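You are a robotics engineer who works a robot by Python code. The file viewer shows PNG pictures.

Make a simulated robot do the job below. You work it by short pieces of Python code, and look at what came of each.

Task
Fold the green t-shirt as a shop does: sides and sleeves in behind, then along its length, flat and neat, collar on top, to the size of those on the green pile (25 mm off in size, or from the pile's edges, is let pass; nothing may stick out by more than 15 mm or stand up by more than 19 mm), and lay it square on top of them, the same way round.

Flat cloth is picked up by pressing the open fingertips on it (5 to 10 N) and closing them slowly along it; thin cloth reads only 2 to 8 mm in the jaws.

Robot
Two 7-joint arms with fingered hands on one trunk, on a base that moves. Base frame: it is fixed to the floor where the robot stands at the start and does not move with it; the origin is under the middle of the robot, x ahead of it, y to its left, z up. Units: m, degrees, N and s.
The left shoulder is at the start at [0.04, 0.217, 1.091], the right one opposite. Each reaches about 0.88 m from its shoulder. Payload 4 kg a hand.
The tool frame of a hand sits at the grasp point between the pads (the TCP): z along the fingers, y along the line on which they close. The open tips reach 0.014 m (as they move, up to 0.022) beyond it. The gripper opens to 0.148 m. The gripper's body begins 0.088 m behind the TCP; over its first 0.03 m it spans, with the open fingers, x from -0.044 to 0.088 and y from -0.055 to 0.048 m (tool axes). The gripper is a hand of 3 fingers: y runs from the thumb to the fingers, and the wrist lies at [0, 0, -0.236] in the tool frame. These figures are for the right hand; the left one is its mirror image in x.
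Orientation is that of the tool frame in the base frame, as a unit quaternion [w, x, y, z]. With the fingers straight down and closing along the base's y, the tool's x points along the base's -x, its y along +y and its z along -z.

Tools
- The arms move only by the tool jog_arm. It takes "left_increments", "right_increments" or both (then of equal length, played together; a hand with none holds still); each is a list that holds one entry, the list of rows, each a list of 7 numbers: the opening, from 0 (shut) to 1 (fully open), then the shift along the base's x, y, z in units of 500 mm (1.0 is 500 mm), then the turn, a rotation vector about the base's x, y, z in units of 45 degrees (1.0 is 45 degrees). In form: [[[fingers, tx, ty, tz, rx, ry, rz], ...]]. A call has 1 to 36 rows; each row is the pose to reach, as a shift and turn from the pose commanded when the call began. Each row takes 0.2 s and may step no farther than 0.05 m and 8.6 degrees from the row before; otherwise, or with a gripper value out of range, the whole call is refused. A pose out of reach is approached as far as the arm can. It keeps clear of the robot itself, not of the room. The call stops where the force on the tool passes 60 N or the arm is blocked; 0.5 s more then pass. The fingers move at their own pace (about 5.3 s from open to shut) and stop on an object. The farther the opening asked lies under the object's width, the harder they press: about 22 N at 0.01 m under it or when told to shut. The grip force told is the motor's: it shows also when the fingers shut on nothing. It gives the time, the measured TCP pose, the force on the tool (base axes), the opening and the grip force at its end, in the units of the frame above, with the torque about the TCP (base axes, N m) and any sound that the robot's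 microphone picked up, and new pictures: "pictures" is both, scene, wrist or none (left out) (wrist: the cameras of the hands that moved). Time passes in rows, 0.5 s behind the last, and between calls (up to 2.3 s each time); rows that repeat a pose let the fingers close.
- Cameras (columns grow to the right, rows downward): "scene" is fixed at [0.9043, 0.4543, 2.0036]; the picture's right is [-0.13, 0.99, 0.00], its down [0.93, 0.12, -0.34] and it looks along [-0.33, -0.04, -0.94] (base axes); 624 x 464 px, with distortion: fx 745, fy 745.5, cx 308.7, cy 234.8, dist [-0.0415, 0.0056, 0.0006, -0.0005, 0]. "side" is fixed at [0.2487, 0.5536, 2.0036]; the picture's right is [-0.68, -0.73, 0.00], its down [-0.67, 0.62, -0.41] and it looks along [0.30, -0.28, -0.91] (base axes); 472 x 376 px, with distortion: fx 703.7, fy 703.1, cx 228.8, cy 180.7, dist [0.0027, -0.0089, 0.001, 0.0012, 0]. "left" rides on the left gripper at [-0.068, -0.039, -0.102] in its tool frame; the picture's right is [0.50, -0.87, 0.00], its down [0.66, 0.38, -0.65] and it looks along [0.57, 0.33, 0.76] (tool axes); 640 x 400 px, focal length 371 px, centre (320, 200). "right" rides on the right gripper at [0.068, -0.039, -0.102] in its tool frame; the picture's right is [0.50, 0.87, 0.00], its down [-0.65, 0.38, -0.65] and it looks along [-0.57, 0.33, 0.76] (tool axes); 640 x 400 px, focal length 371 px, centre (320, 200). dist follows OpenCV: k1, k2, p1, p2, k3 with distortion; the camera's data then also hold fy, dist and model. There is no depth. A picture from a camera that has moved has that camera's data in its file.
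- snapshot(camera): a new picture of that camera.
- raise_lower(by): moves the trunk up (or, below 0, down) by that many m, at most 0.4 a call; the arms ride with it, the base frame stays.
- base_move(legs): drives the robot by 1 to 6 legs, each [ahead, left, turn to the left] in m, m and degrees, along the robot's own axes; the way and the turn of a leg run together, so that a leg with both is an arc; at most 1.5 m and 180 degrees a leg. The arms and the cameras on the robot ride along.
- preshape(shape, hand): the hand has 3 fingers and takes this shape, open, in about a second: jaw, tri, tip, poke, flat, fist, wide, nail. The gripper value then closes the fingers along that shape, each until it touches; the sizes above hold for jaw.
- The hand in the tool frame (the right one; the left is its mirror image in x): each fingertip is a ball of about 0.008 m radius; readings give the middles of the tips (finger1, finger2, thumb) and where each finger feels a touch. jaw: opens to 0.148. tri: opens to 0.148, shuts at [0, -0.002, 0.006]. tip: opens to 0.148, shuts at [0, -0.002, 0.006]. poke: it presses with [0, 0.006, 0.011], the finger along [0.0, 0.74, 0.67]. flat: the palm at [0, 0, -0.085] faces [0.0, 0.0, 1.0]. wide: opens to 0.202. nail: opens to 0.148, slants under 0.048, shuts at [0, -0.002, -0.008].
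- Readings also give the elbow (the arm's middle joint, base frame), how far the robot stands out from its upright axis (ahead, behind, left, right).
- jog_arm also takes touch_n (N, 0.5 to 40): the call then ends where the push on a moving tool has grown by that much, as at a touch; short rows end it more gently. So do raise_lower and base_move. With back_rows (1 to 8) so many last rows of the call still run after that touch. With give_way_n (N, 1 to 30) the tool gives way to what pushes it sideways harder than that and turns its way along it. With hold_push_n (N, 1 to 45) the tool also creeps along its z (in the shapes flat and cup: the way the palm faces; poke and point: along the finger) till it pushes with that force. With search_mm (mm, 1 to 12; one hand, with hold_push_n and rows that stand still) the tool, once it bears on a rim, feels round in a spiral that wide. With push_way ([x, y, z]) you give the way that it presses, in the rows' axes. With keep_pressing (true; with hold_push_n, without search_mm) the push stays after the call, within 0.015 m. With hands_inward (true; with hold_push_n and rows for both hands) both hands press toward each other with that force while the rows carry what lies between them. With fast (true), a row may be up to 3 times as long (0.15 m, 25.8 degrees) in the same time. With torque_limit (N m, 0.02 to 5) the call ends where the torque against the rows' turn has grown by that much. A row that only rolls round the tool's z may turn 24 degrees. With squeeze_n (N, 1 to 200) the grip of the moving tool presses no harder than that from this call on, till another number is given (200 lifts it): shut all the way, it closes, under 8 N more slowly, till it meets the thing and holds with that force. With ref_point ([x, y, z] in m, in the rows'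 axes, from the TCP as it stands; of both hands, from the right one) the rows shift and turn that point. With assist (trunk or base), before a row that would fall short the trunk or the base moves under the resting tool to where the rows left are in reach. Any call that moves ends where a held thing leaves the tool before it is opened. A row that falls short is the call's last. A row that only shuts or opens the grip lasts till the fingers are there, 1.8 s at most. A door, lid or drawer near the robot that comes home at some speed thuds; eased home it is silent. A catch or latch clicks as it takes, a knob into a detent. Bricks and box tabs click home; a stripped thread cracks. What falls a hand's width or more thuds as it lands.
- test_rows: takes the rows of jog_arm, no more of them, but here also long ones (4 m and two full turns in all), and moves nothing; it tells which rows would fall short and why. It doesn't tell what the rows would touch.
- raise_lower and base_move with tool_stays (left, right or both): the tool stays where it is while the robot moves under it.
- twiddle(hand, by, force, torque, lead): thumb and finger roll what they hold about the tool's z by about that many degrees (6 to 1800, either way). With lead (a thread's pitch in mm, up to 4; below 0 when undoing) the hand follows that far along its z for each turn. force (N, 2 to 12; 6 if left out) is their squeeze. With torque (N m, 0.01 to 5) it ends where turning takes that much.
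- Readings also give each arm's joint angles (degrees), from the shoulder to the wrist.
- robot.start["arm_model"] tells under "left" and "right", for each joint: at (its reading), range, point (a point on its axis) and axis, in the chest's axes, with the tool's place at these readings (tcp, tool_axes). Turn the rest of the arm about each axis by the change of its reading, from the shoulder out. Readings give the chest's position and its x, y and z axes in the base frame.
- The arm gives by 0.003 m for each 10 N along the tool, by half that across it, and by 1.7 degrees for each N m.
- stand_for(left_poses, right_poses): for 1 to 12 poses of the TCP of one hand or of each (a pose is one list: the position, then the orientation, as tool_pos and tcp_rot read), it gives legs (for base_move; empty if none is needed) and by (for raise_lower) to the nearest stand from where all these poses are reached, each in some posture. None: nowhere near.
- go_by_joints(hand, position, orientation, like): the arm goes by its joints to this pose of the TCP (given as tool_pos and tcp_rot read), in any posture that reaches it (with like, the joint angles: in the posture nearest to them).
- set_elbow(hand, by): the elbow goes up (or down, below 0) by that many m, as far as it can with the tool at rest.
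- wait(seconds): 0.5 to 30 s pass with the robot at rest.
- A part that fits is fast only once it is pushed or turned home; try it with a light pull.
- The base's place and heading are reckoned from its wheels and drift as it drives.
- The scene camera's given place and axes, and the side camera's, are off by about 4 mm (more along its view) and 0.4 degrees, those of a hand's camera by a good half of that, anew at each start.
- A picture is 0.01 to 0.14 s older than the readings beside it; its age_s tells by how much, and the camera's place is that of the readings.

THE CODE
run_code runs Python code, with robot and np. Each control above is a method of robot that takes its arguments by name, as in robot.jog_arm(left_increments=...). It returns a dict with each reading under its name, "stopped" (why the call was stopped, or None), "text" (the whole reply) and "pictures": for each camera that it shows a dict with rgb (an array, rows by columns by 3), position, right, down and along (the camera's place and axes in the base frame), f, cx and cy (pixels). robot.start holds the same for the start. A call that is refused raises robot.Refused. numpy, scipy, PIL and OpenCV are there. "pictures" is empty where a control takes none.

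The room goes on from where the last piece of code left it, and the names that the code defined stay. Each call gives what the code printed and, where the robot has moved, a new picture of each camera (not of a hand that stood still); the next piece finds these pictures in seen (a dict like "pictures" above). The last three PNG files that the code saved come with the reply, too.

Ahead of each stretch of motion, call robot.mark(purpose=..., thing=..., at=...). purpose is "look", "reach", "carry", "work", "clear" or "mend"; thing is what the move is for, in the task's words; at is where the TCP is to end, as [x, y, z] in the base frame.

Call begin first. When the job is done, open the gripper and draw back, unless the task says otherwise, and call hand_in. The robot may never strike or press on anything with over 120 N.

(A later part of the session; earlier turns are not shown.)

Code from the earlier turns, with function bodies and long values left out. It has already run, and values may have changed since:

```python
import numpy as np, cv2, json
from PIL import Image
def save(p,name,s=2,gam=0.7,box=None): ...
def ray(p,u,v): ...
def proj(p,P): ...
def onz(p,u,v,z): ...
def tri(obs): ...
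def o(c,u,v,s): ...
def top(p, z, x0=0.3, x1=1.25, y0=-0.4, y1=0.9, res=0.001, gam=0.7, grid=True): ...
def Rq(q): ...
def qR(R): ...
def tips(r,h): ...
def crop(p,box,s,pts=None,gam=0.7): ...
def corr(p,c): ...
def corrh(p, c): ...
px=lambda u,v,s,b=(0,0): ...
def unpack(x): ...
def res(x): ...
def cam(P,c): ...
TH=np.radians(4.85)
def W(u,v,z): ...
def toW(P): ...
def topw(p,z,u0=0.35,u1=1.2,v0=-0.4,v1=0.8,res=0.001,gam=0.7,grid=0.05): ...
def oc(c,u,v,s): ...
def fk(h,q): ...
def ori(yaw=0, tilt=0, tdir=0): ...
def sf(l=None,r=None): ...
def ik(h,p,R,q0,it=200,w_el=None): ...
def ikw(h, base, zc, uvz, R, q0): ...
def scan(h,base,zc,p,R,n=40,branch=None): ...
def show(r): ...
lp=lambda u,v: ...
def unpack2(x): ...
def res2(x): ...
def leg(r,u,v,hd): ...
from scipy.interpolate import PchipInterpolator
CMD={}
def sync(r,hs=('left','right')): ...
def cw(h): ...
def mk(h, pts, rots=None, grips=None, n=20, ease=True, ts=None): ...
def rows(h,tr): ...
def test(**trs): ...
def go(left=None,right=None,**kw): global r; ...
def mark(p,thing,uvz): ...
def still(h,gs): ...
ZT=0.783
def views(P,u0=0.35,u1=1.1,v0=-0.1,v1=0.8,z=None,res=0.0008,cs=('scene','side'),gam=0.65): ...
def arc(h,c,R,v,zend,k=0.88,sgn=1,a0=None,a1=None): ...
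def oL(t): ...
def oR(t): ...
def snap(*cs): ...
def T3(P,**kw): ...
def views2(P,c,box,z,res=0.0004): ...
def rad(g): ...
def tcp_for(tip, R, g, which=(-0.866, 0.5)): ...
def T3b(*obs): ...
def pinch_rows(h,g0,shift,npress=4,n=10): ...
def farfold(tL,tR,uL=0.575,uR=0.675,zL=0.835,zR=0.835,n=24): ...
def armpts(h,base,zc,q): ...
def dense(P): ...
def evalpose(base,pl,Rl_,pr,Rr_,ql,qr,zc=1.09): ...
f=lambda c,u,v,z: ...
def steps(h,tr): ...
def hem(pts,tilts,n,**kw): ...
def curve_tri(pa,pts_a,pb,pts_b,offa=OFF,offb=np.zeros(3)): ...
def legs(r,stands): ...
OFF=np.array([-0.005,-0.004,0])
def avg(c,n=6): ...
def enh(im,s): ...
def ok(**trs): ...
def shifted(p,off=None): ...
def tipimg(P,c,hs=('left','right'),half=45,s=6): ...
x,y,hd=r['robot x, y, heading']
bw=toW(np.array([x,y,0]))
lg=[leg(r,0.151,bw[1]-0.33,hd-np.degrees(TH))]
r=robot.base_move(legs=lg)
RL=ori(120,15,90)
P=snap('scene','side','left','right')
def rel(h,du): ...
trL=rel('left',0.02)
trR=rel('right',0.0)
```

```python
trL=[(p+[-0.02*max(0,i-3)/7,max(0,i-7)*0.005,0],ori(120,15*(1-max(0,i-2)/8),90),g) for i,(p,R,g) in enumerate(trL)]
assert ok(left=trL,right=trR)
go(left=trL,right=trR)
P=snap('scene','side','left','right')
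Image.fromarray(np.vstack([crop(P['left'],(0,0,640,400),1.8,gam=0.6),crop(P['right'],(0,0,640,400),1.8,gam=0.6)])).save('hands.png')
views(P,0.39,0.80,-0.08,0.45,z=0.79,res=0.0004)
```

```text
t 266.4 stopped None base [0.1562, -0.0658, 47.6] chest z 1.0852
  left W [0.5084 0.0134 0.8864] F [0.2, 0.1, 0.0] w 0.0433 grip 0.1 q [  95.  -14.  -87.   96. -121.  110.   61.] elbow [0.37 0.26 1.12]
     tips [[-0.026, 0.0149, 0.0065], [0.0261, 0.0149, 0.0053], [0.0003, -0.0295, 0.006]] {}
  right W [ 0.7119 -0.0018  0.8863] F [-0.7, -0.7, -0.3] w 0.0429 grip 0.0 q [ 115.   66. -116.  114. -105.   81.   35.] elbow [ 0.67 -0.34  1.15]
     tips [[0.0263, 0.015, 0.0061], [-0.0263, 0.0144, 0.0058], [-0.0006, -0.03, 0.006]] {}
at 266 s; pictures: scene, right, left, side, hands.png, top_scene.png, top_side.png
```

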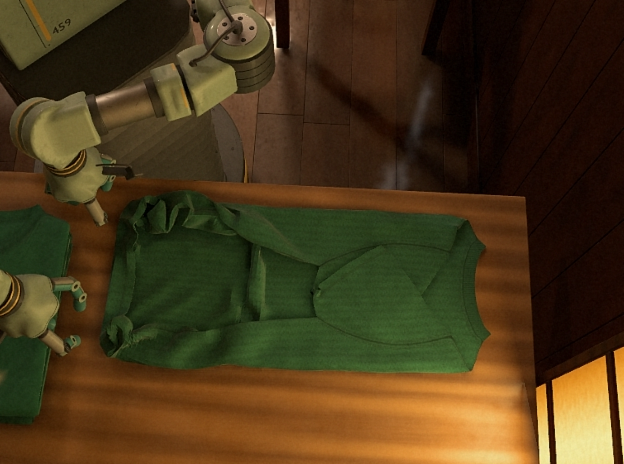

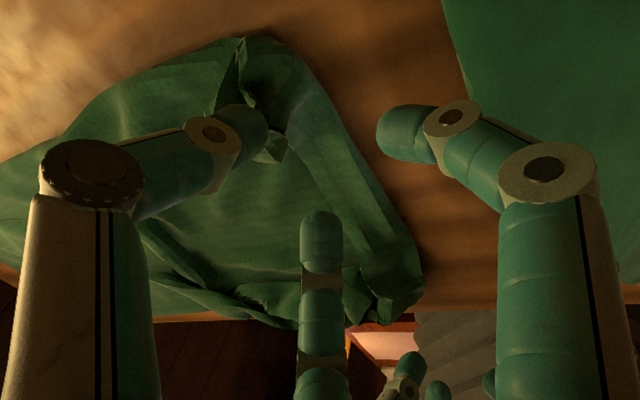

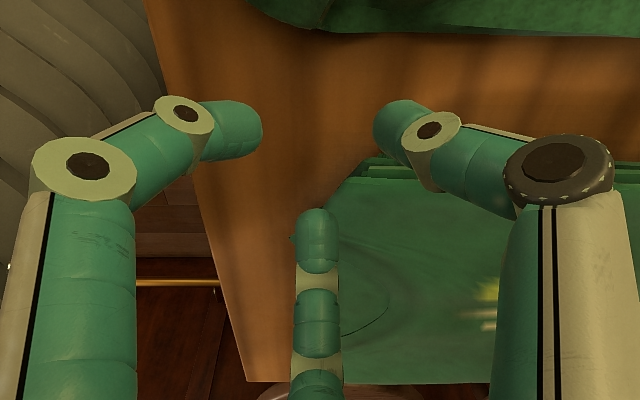

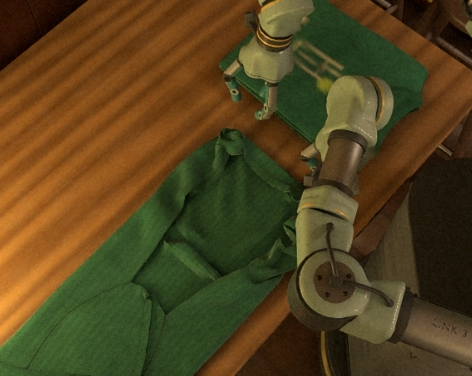

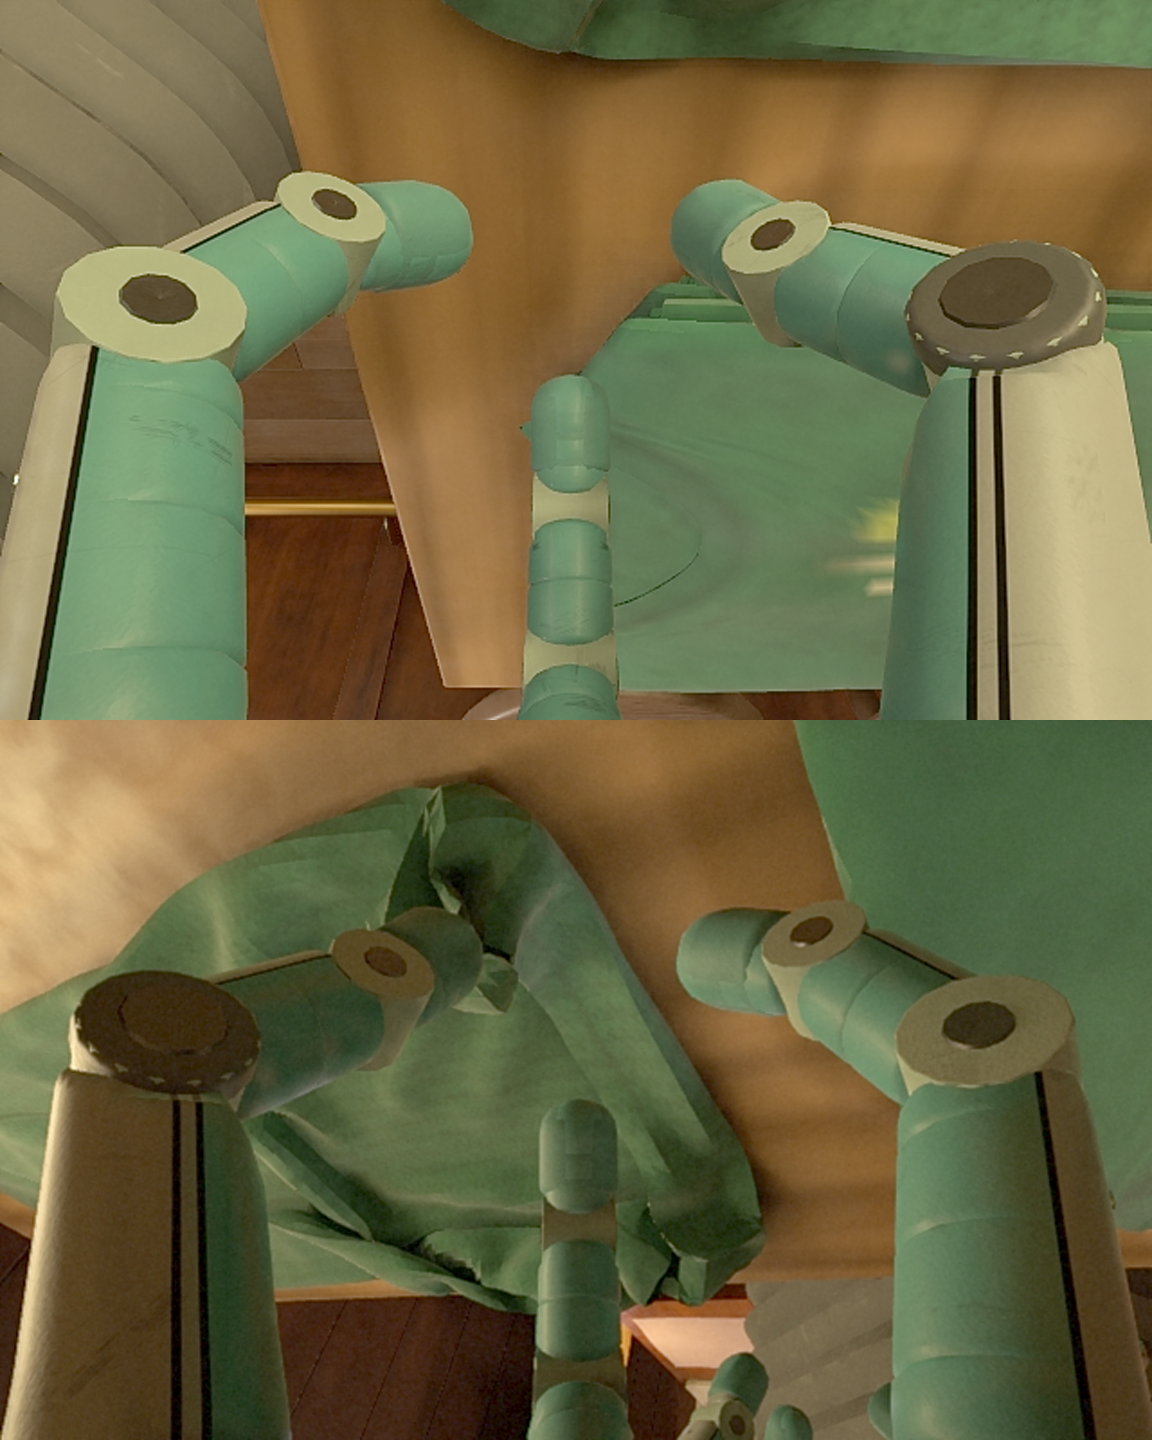

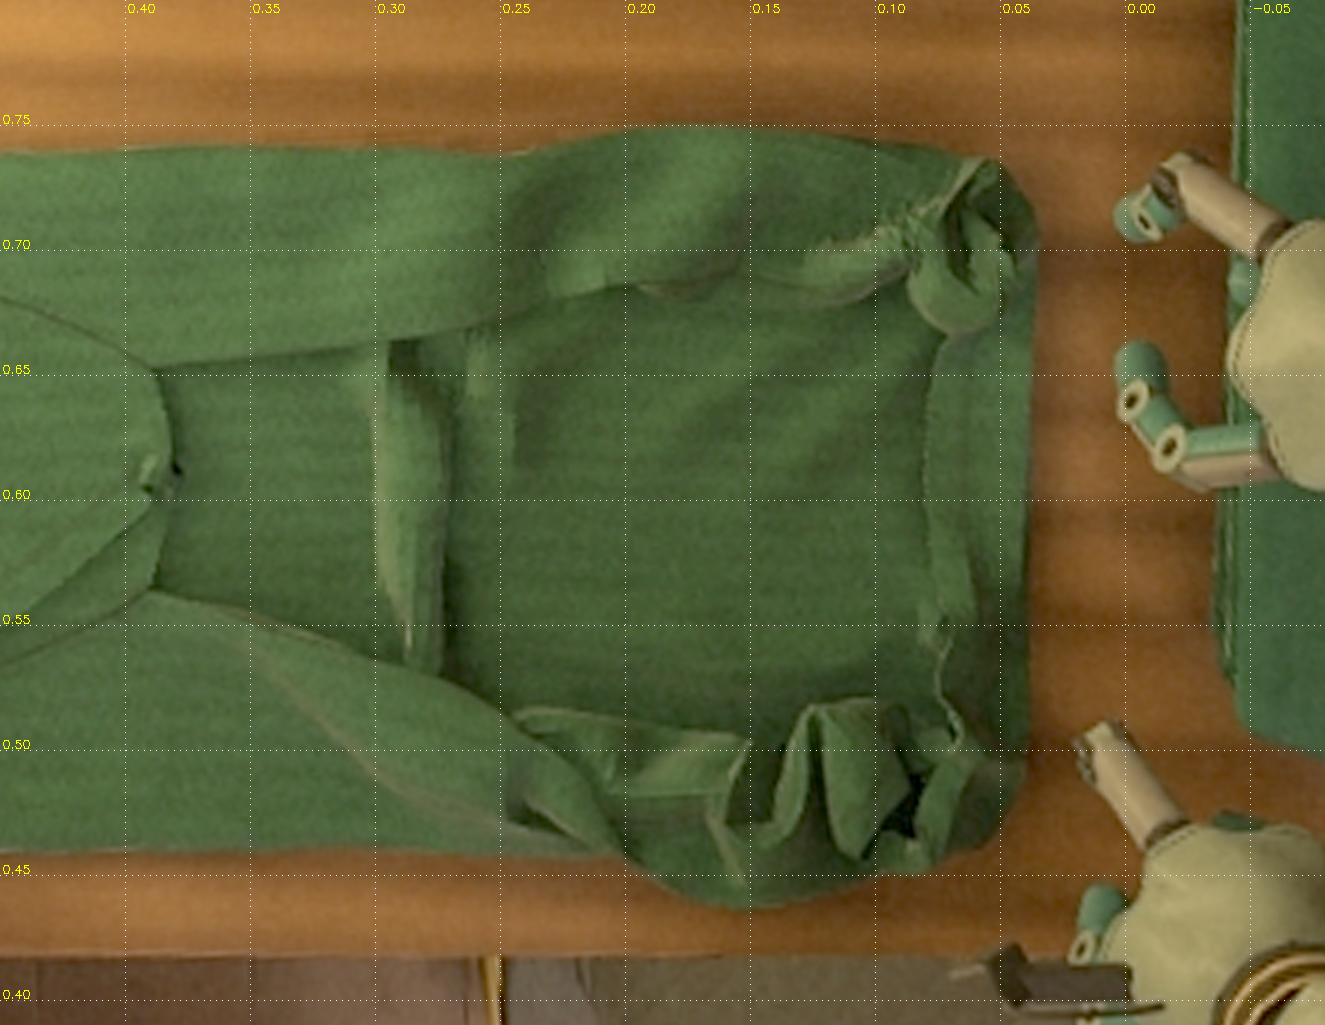

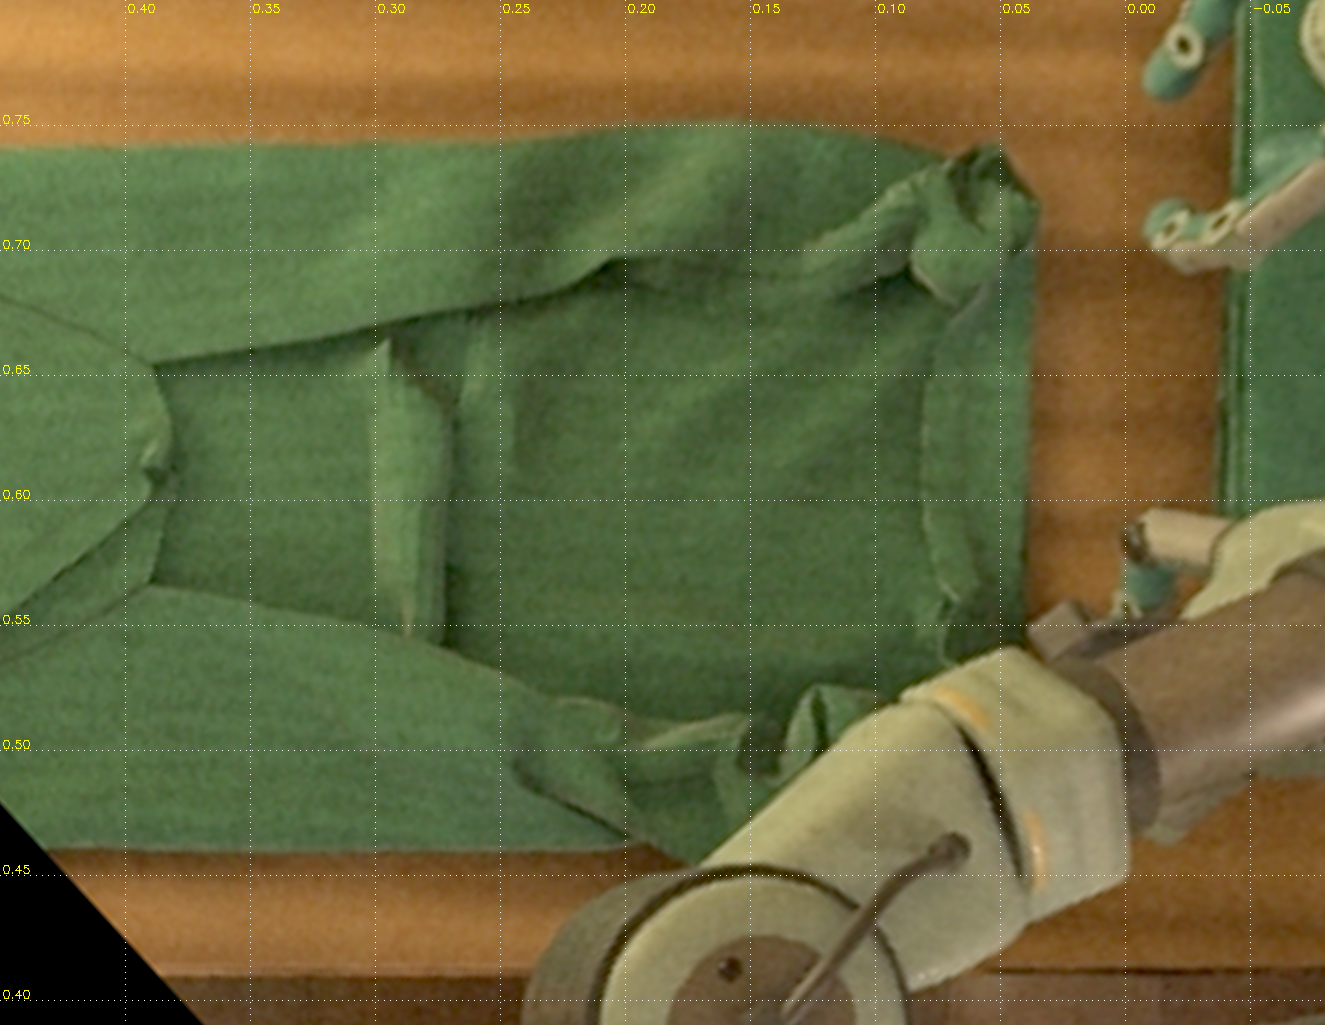

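```python
def rigid(c,ang,dL,dR):
    d=np.array([-np.sin(np.radians(ang)),np.cos(np.radians(ang))]) # direction toward the collar
    return np.r_[np.array(c)+dL*d,0.80],np.r_[np.array(c)-dR*d,0.80]
for base in [(0.11,0.26,-20),(0.115,0.24,-15)]:
  for yl,yr in [(180,120),(180,180)]:
    print(base,yl,yr)
    ql=np.array([90,40,-95,100,-125,100,100.]);qr=np.array([90,20,-95,80,-125,100,20.])
    for c,a in [((0.60,0.318),0),((0.655,0.315),-30),((0.665,0.31),-60),((0.635,0.30),-90)]:
        pl,pr=rigid(c,a,0.13,0.13)
        ql,qr,s=evalpose(base,pl,ori(yl+a),pr,ori(yr+a),ql,qr);print('  ',a,ql.round(),qr.round(),s)
    for u in(0.49,0.825):
        q,e,el=ikw('left',base,1.087,(u,0.30,0.8),ori(yl-90),ql);print('   L',u,q.round(),round(e,4),el.round(2))
```

```text
(0.11, 0.26, -20) 180 120
   0 [  82.   68.  -92.  120. -128.  101.  131.] [  88.   -4.  -98.   76. -120.   99.   -1.] err 0.000 0.000 arms 0.260 column 0.290 0.219 Lelbow v 0.70
   -30 [  87.   56.  -96.   90. -121.   98.   85.] [  86.   -4.  -95.   78. -125.  103.   30.] err 0.000 0.000 arms 0.260 column 0.369 0.210 Lelbow v 0.64
   -60 [  89.   42. -100.   71. -116.   96.   49.] [  82.   -7.  -91.   84. -132.  109.   67.] err 0.000 0.000 arms 0.248 column 0.352 0.189 Lelbow v 0.56
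   -90 [  90.   34. -102.   70. -114.   95.   27.] [  77.  -13.  -88.   89. -141.  117.  102.] err 0.000 0.000 arms 0.199 column 0.331 0.151 Lelbow v 0.51
   L 0.49 [  88.   43. -100.  136. -130.  100.   82.] 0.0 [0.57 0.56 1.07]
   L 0.825 [  89.   24. -103.   43. -110.   97.    9.] 0.0 [0.59 0.45 1.08]
(0.11, 0.26, -20) 180 180
   0 [  82.   68.  -92.  120. -128.  101.  131.] [  91.   -4. -104.   76. -112.   92.  -58.] err 0.000 0.000 arms 0.260 column 0.290 0.226 Lelbow v 0.70
   -30 [  87.   56.  -96.   90. -121.   98.   85.] [  90.   -5. -101.   78. -116.   95.  -26.] err 0.000 0.000 arms 0.260 column 0.369 0.219 Lelbow v 0.64
   -60 [  89.   42. -100.   71. -116.   96.   49.] [  87.   -8.  -97.   84. -123.  100.   11.] err 0.000 0.000 arms 0.248 column 0.352 0.200 Lelbow v 0.56
   -90 [  90.   34. -102.   70. -114.   95.   27.] [  83.  -13.  -94.   89. -130.  107.   49.] err 0.000 0.000 arms 0.199 column 0.331 0.153 Lelbow v 0.51
   L 0.49 [  88.   43. -100.  136. -130.  100.   82.] 0.0 [0.57 0.56 1.07]
   L 0.825 [  89.   24. -103.   43. -110.   97.    9.] 0.0 [0.59 0.45 1.08]
(0.115, 0.24, -15) 180 120
   0 [  83.   64.  -92.  118. -128.  101.  128.] [  88.    1.  -97.   81. -121.   99.    5.] err 0.000 0.000 arms 0.260 column 0.290 0.225 Lelbow v 0.69
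   -30 [  88.   51.  -97.   87. -121.   98.   82.] [  85.   -0.  -94.   83. -126.  103.   36.] err 0.000 0.000 arms 0.260 column 0.360 0.215 Lelbow v 0.62
   -60 [  89.   37. -100.   67. -115.   96.   46.] [  81.   -4.  -90.   88. -134.  110.   72.] err 0.000 0.000 arms 0.242 column 0.337 0.192 Lelbow v 0.55
   -90 [  90.   29. -102.   67. -113.   95.   24.] [  77.  -11.  -87.   91. -143.  118.  106.] err 0.000 0.000 arms 0.190 column 0.317 0.151 Lelbow v 0.50
   L 0.49 [  88.   41. -100.  135. -129.  100.   79.] 0.0 [0.55 0.57 1.08]
   L 0.825 [  89.   18. -103.   37. -109.   97.    4.] 0.0 [0.58 0.43 1.07]
(0.115, 0.24, -15) 180 180
   0 [  83.   64.  -92.  118. -128.  101.  128.] [  92.   -0. -103.   81. -114.   92.  -52.] err 0.000 0.000 arms 0.260 column 0.290 0.232 Lelbow v 0.69
   -30 [  88.   51.  -97.   87. -121.   98.   82.] [  90.   -1. -100.   83. -118.   96.  -20.] err 0.000 0.000 arms 0.260 column 0.360 0.224 Lelbow v 0.62
   -60 [  89.   37. -100.   67. -115.   96.   46.] [  87.   -5.  -97.   88. -124.  101.   17.] err 0.000 0.000 arms 0.242 column 0.337 0.197 Lelbow v 0.55
   -90 [  90.   29. -102.   67. -113.   95.   24.] [  83.  -11.  -93.   91. -131.  108.   53.] err 0.000 0.000 arms 0.190 column 0.317 0.151 Lelbow v 0.50
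   L 0.49 [  88.   41. -100.  135. -129.  100.   79.] 0.0 [0.55 0.57 1.08]
   L 0.825 [  89.   18. -103.   37. -109.   97.    4.] 0.0 [0.58 0.43 1.07]
at 266 s; pictures: none, as the robot has not moved
```

```python
OFF[:]=[-0.004,-0.001,0]
mark('mend','green t-shirt (reach to turn the open shirt)',(0.60,0.448,0.80))
lg=legs(r,[(0.112,0.25,-18)]);print(lg)
r=robot.base_move(legs=lg);sync(r);show(r)
P=snap('scene','side','left','right')
Image.fromarray(np.vstack([tipimg(P,'side')])).save('a.png')
edge=np.array([W(0.414,v,ZT) for v in np.arange(-0.38,0.75,0.02)])
Image.fromarray(np.vstack([crop(shifted(cam(P,h)),(0,0,640,400),2,edge,0.6) for h in('left','right')])).save('b.png')
```

```text
[[0.03919760930818926, 0.34536361934255694, -60.75]]
t 269.6 stopped None base [0.0939, 0.2569, -12.3] chest z 1.0852
  left W [ 0.3756 -0.0138  0.886 ] F [0.2, 0.1, 0.5] w 0.0433 grip 0.0 q [  95.  -14.  -88.   96. -121.  110.   61.] elbow [0.52 0.23 1.12]
     tips [[-0.026, 0.0149, 0.0065], [0.0261, 0.0149, 0.0053], [0.0003, -0.0295, 0.006]] {}
  right W [ 0.4641 -0.1985  0.8853] F [-1.0, 0.7, 0.3] w 0.0429 grip 0.1 q [ 115.   66. -116.  114. -105.   81.   34.] elbow [ 0.15 -0.33  1.15]
     tips [[0.0263, 0.015, 0.0061], [-0.0263, 0.0144, 0.0058], [-0.0006, -0.03, 0.006]] {}
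at 270 s; pictures: scene, right, left, side, a.png, b.png
```

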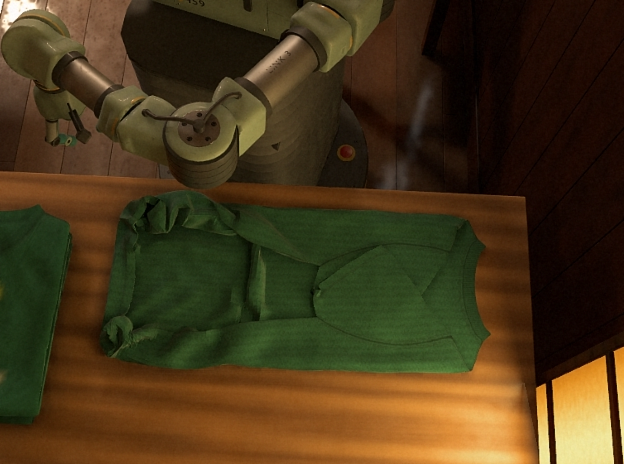

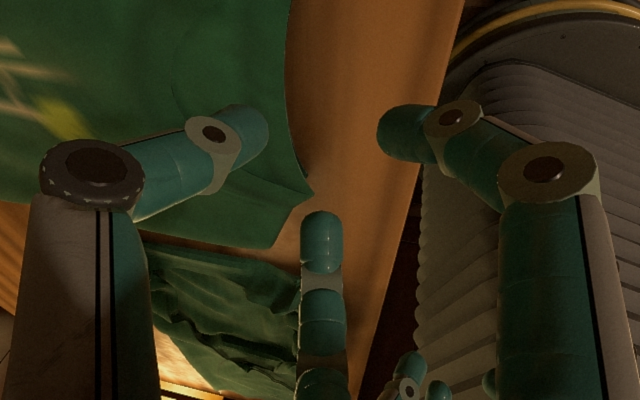

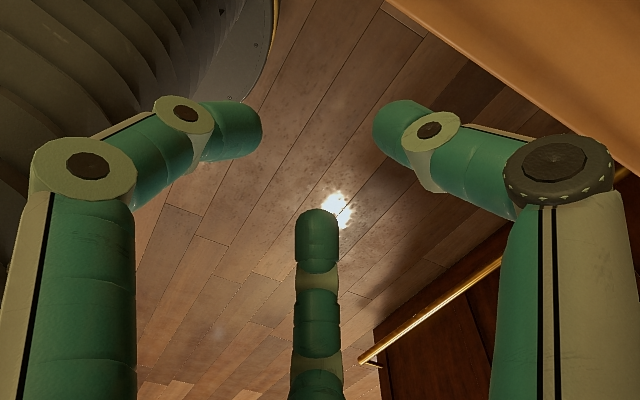

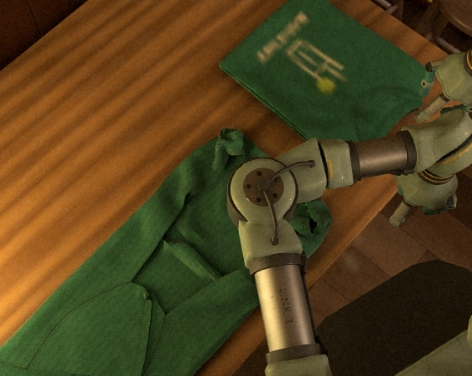

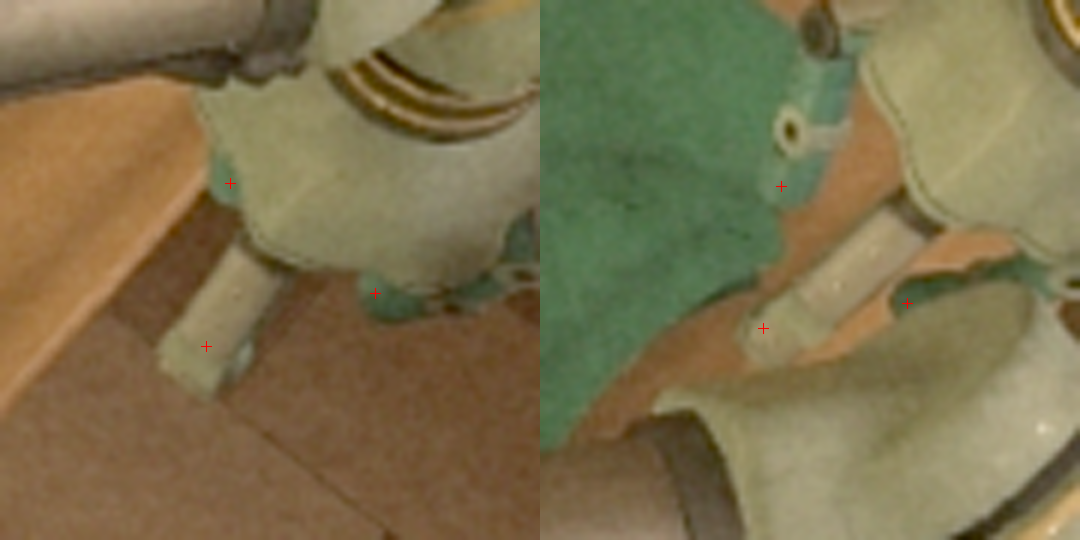

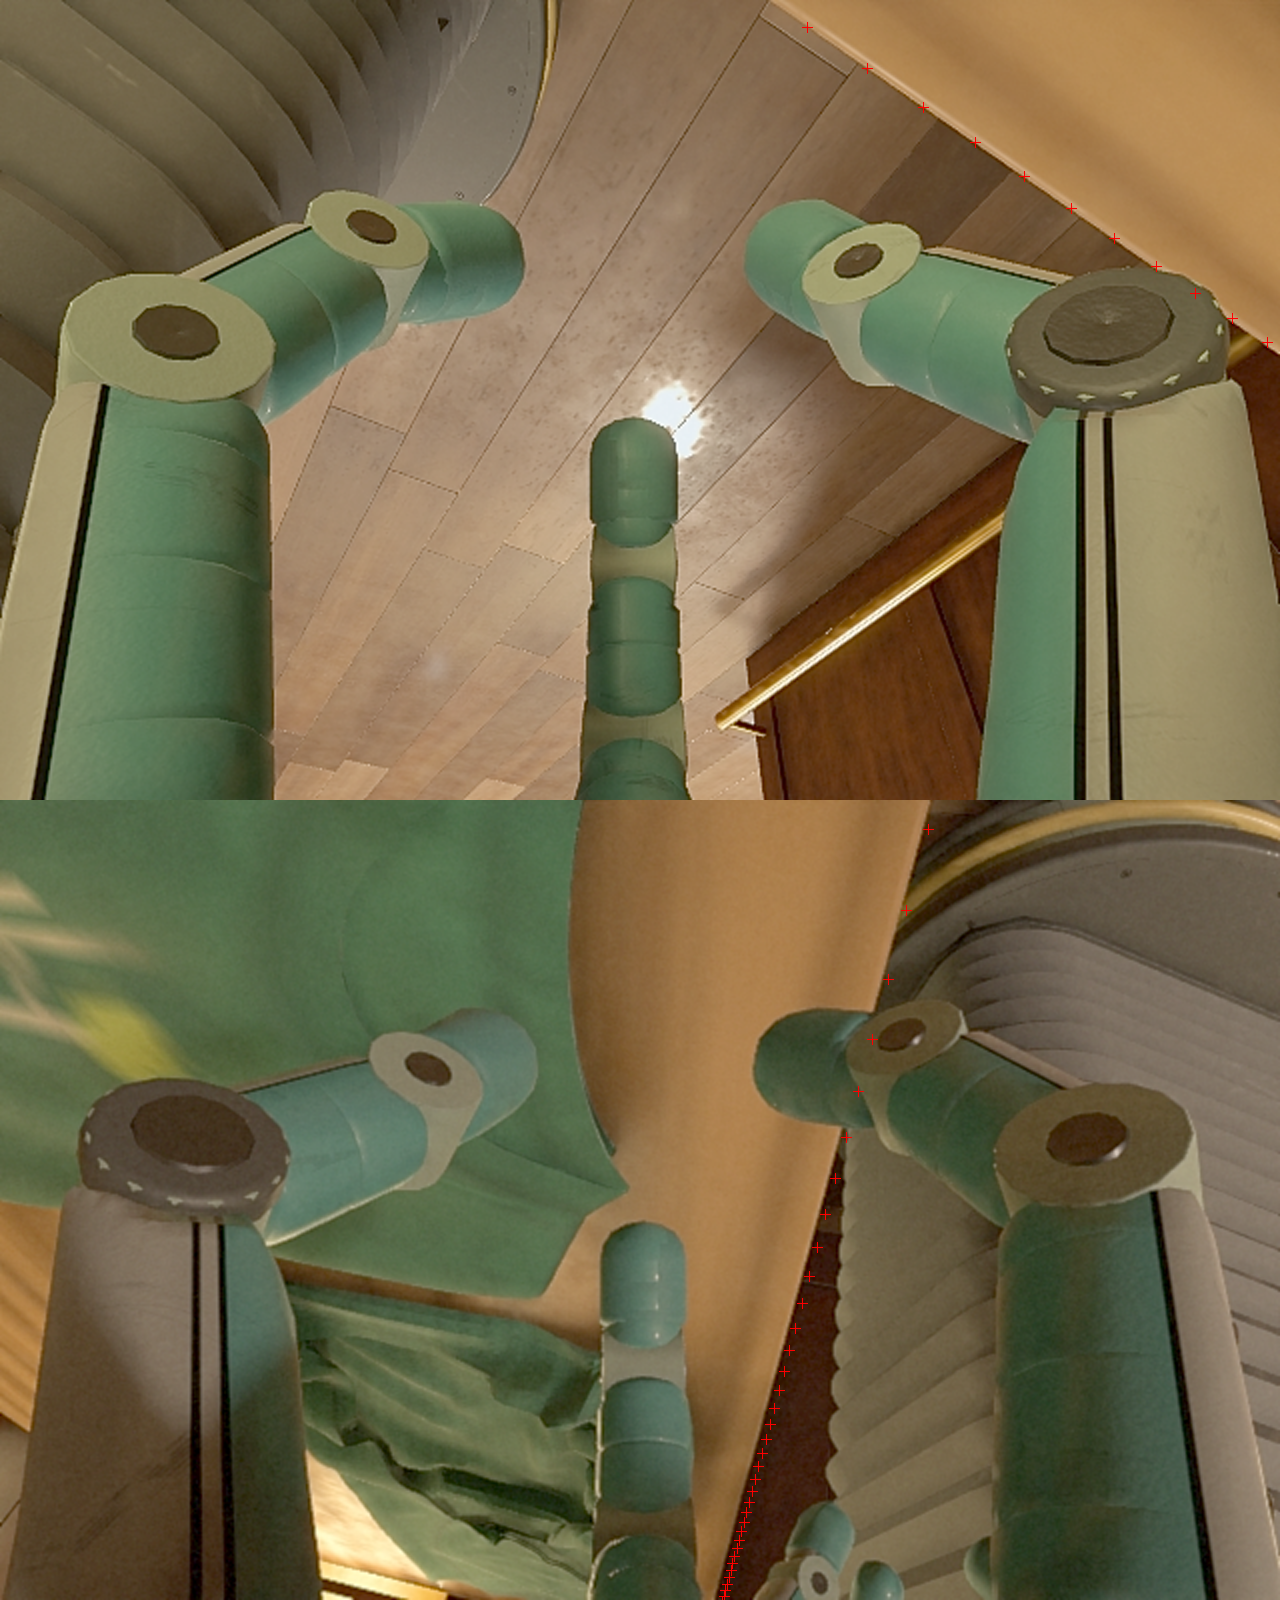

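```python
trL=mk('left',[(0.52,0.22,0.89),(0.595,0.43,0.85),(0.60,0.448,0.803)],[ori(110),ori(172),ori(180)],[0.6,0.98,1.0],n=26,ts=[0,0.42,0.8,1])
trR=mk('right',[(0.54,-0.03,0.89),(0.595,0.17,0.85),(0.60,0.188,0.802)],[ori(85),ori(116),ori(120)],[0.42,0.55,0.55],n=26,ts=[0,0.42,0.8,1])
assert ok(left=trL,right=trR)
go(left=trL,right=trR)
P=snap('scene','side','left','right')
views(P,0.35,0.95,-0.08,0.75,z=0.79,res=0.0008,cs=('scene',))
```

```text
t 275.9 stopped None base [0.094, 0.257, -12.3] chest z 1.0846
  left W [0.604  0.4501 0.8036] F [-0.1, 0.0, 0.6] w 0.147 grip 0.1 q [  74.   66.  -78.  120. -133.  111.  124.] elbow [0.48 0.7  1.04]
     tips [[-0.071, 0.0408, 0.0063], [0.0714, 0.04, 0.0063], [0.0005, -0.0821, 0.0059]] {}
  right W [0.6046 0.1904 0.8025] F [-0.2, -0.2, -0.2] w 0.0803 grip 0.1 q [  99.   -4. -112.   80. -101.   83.    8.] elbow [ 0.45 -0.03  1.13]
     tips [[0.0418, 0.0239, 0.0063], [-0.041, 0.0243, 0.0064], [0.0004, -0.0488, 0.0063]] {}
at 276 s; pictures: scene, right, left, side, top_scene.png
```

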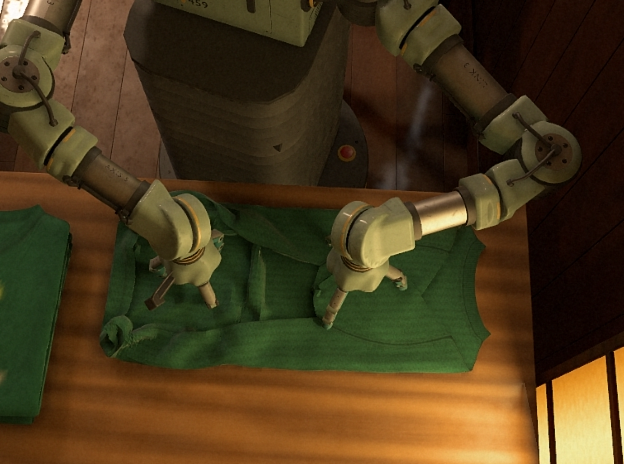

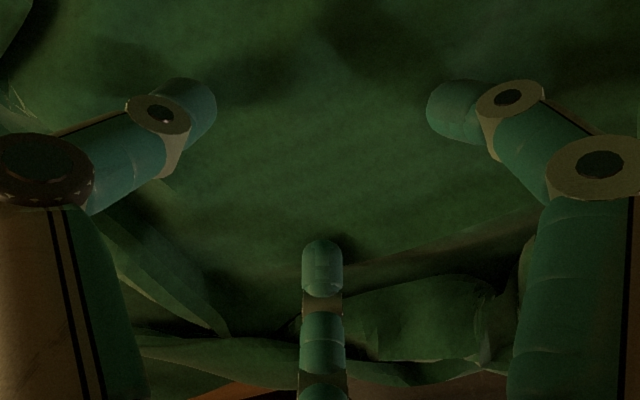

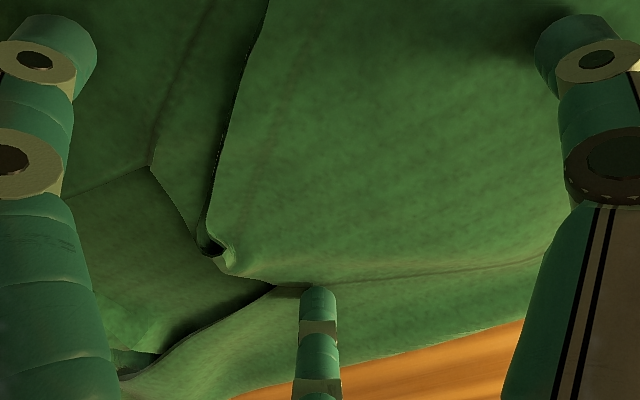

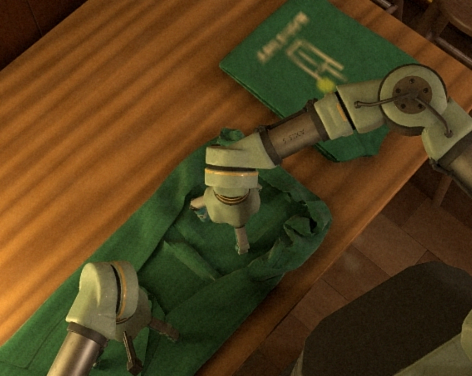

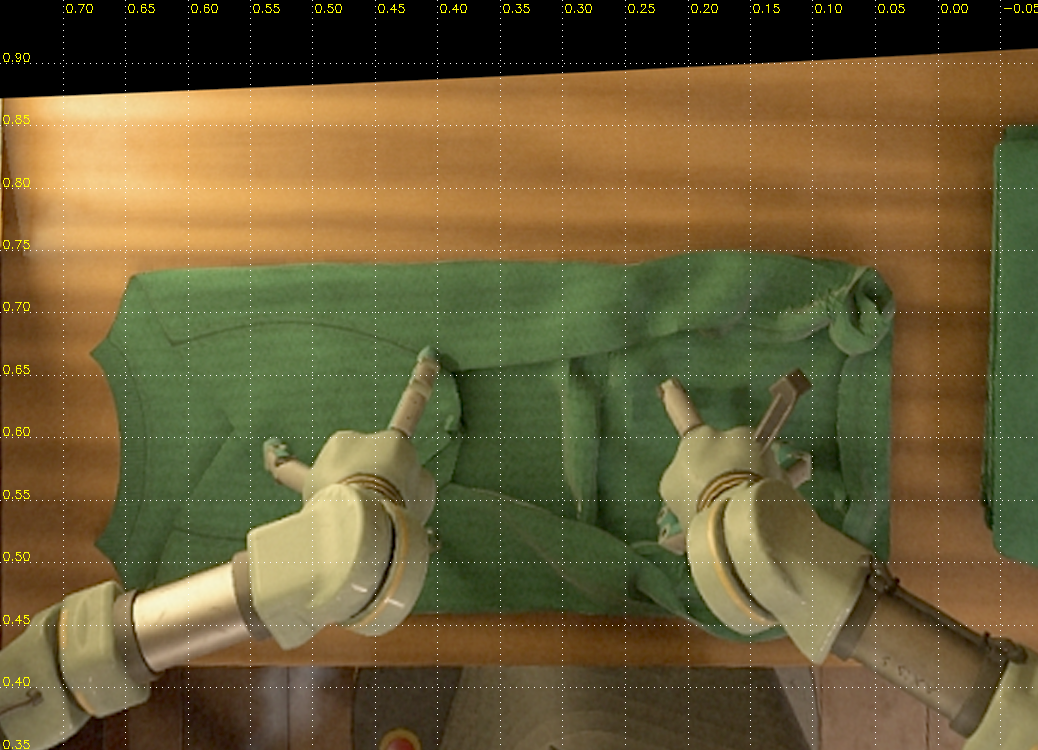

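```python
zl,zr=0.801,0.799
n=31;s=np.arange(1,n+1)/n;s=0.35*s+0.65*(s*s*(3-2*s))
C=PchipInterpolator([0,1/3,2/3,1],[(0.60,0.318),(0.665,0.33),(0.695,0.318),(0.675,0.30)])(s)
trL=[((*cw('left')[:2],zl),ori(180),1.0)]*4;trR=[((*cw('right')[:2],zr),ori(120),0.55)]*4
trL=[(np.array(p),R,g) for p,R,g in trL];trR=[(np.array(p),R,g) for p,R,g in trR]
for si,c in zip(s,C):
    a=-90*si;pl,pr=rigid(c,a,0.13,0.13+0.002*si);pl[2]=zl;pr[2]=zr
    trL.append((pl,ori(180+a),1.0));trR.append((pr,ori(120+a),0.55))
assert ok(left=trL,right=trR)
mark('mend','green t-shirt (slide the open shirt round, hem to the front edge)',trL[-1][0])
go(left=trL,right=trR,hold_push_n=5)
P=snap('scene','side','left','right')
views(P,0.30,1.10,-0.08,0.65,z=0.79,res=0.0008)
```

```text
t 283.7 stopped None base [0.094, 0.257, -12.3] chest z 1.0846
  left W [0.8106 0.3027 0.7976] F [0.4, 1.8, 4.6] w 0.1466 grip 0.1 q [  87.   26.  -93.   53. -122.  101.   13.] elbow [0.58 0.47 1.06]
     tips [[-0.071, 0.0408, 0.0063], [0.0714, 0.04, 0.0063], [0.0005, -0.0821, 0.0059]] {}
  right W [0.5482 0.3022 0.7967] F [1.8, -1.5, 5.7] w 0.0811 grip 0.1 q [  95.  -15. -105.   82. -110.   89.  112.] elbow [0.46 0.05 1.1 ]
     tips [[0.0421, 0.0236, 0.0059], [-0.0426, 0.0242, 0.0063], [0.0004, -0.0488, 0.0063]] {}
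at 284 s; pictures: scene, right, left, side, top_scene.png, top_side.png
```

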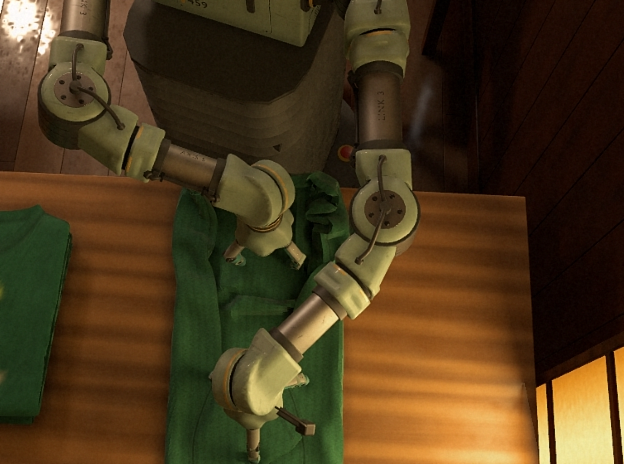

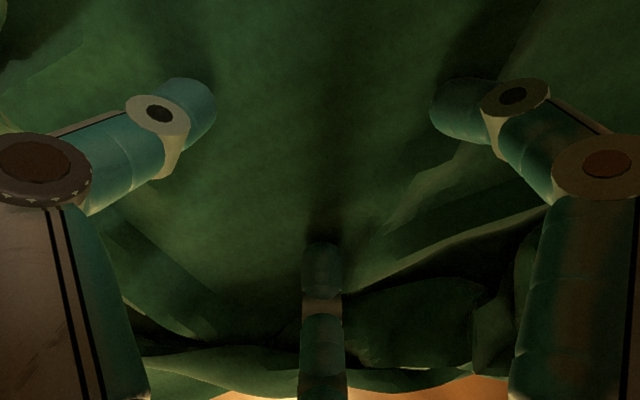

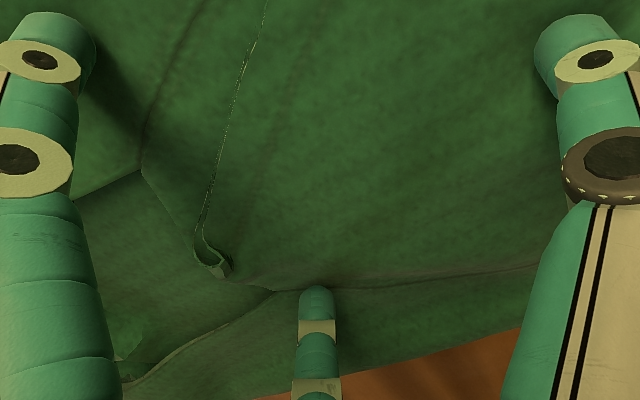

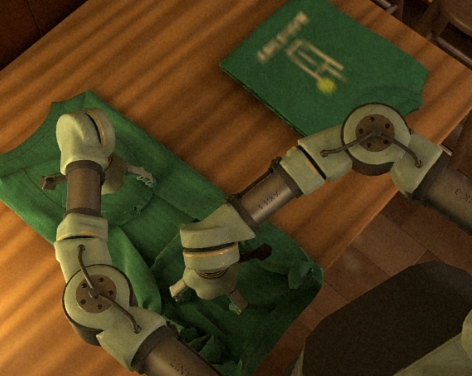

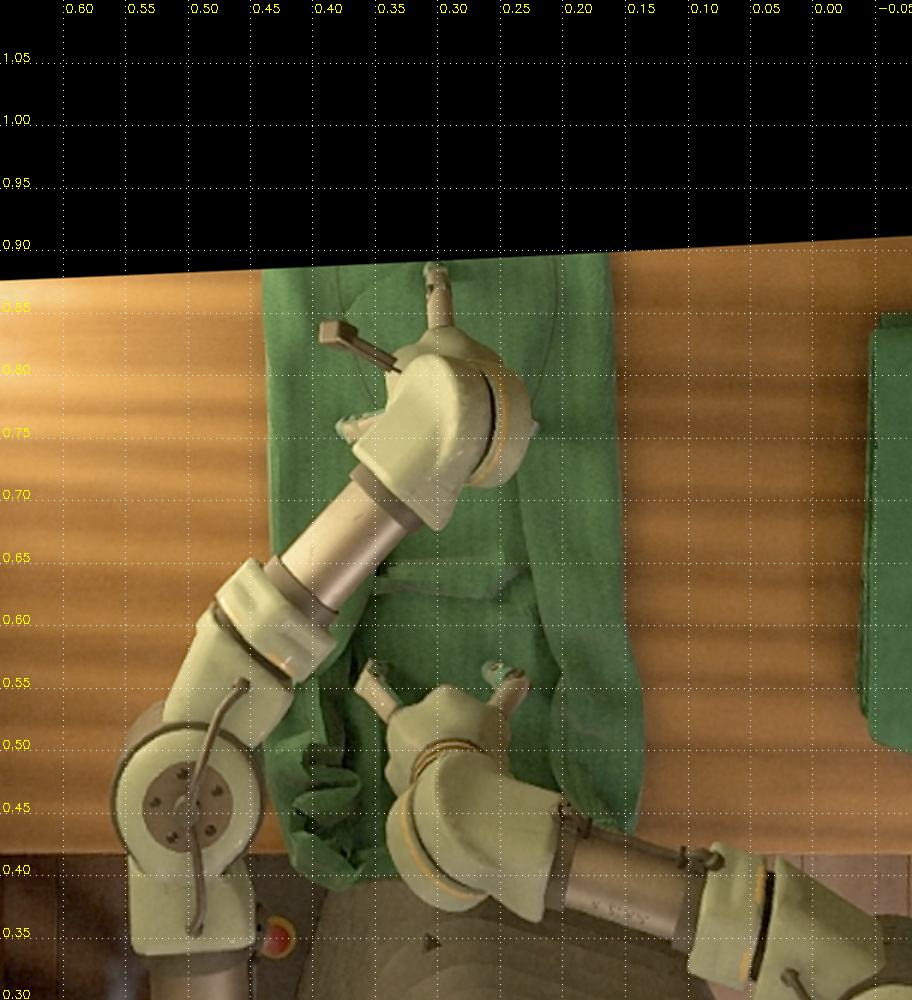

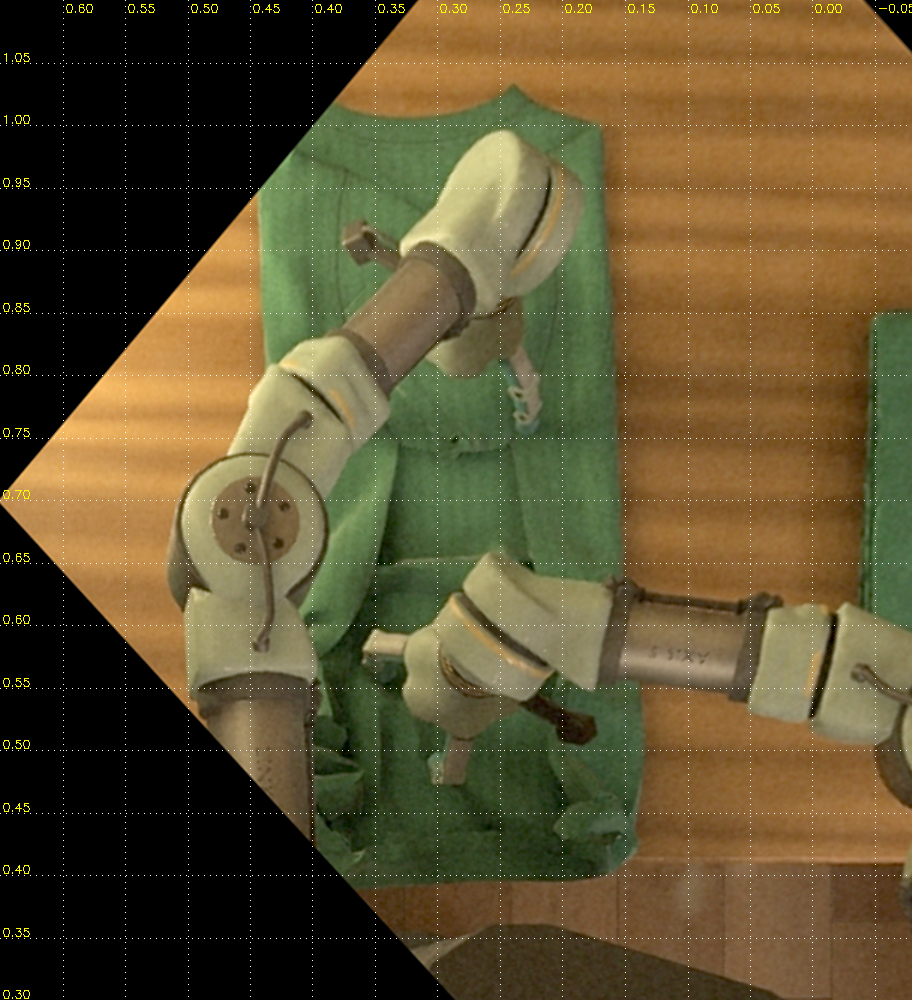

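```python
pl,pr=cw('left'),cw('right')
trL=mk('left',[(pl[0]-0.072,pl[1]-0.012,pl[2])],[ori(87.4)],[1.0],n=8)
trR=mk('right',[(pr[0]-0.072,pr[1],pr[2])],[ori(27.4)],[0.55],n=8)
assert ok(left=trL,right=trR)
mark('mend','green t-shirt (let the hem half hang over the edge)',(0.495,0.29,0.798))
go(left=trL,right=trR,hold_push_n=5)
pr=cw('right')
trR=mk('right',[(pr[0],pr[1]-0.005,0.84),(0.44,0.14,0.87),(0.385,0.0,0.84)],[ori(27),ori(40),ori(55,12,90)],[0.55,0.7,0.8],n=16,ts=[0,0.2,0.6,1])
assert ok(right=trR)
go(right=trR)
P=snap('scene','side','left','right')
Image.fromarray(crop(P['right'],(0,0,640,400),2,gam=0.5)[::-1,::-1]).save('a.png')
```

```text
t 286.2 stopped None base [0.094, 0.257, -12.3] chest z 1.0846
  left W [0.7389 0.2902 0.7973] F [1.9, 0.4, 5.1] w 0.1466 grip 0.0 q [  86.   34.  -92.   79. -124.  102.   28.] elbow [0.58 0.52 1.06]
     tips [[-0.0709, 0.0406, 0.0053], [0.0714, 0.04, 0.0063], [0.0005, -0.0821, 0.0059]] {}
  right W [0.4762 0.3028 0.7969] F [2.2, 0.0, 4.7] w 0.0815 grip 0.0 q [  95.  -13. -104.   98. -114.   89.  130.] elbow [0.46 0.03 1.11]
     tips [[0.0435, 0.0249, 0.0052], [-0.0426, 0.0242, 0.0063], [0.0004, -0.0488, 0.0063]] {}
t 290.7 stopped None base [0.094, 0.257, -12.3] chest z 1.0846
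  left W [0.7384 0.2895 0.7976] F [1.6, 0.5, 5.1] w 0.1474 grip 0.0 q [  86.   34.  -92.   78. -124.  102.   27.] elbow [0.58 0.52 1.06]
     tips [[-0.0715, 0.0404, 0.0059], [0.0714, 0.04, 0.0063], [0.0005, -0.0821, 0.0059]] {}
  right W [0.3888 0.0001 0.8384] F [0.3, 0.2, -0.4] w 0.117 grip 0.0 q [ 102.   49. -108.  137. -110.   79.   81.] elbow [ 0.26 -0.29  1.13]
     tips [[0.0578, 0.0338, 0.006], [-0.0582, 0.034, 0.0059], [-0.0002, -0.0666, 0.0062]] {}
at 291 s; pictures: scene, right, left, side, a.png
```

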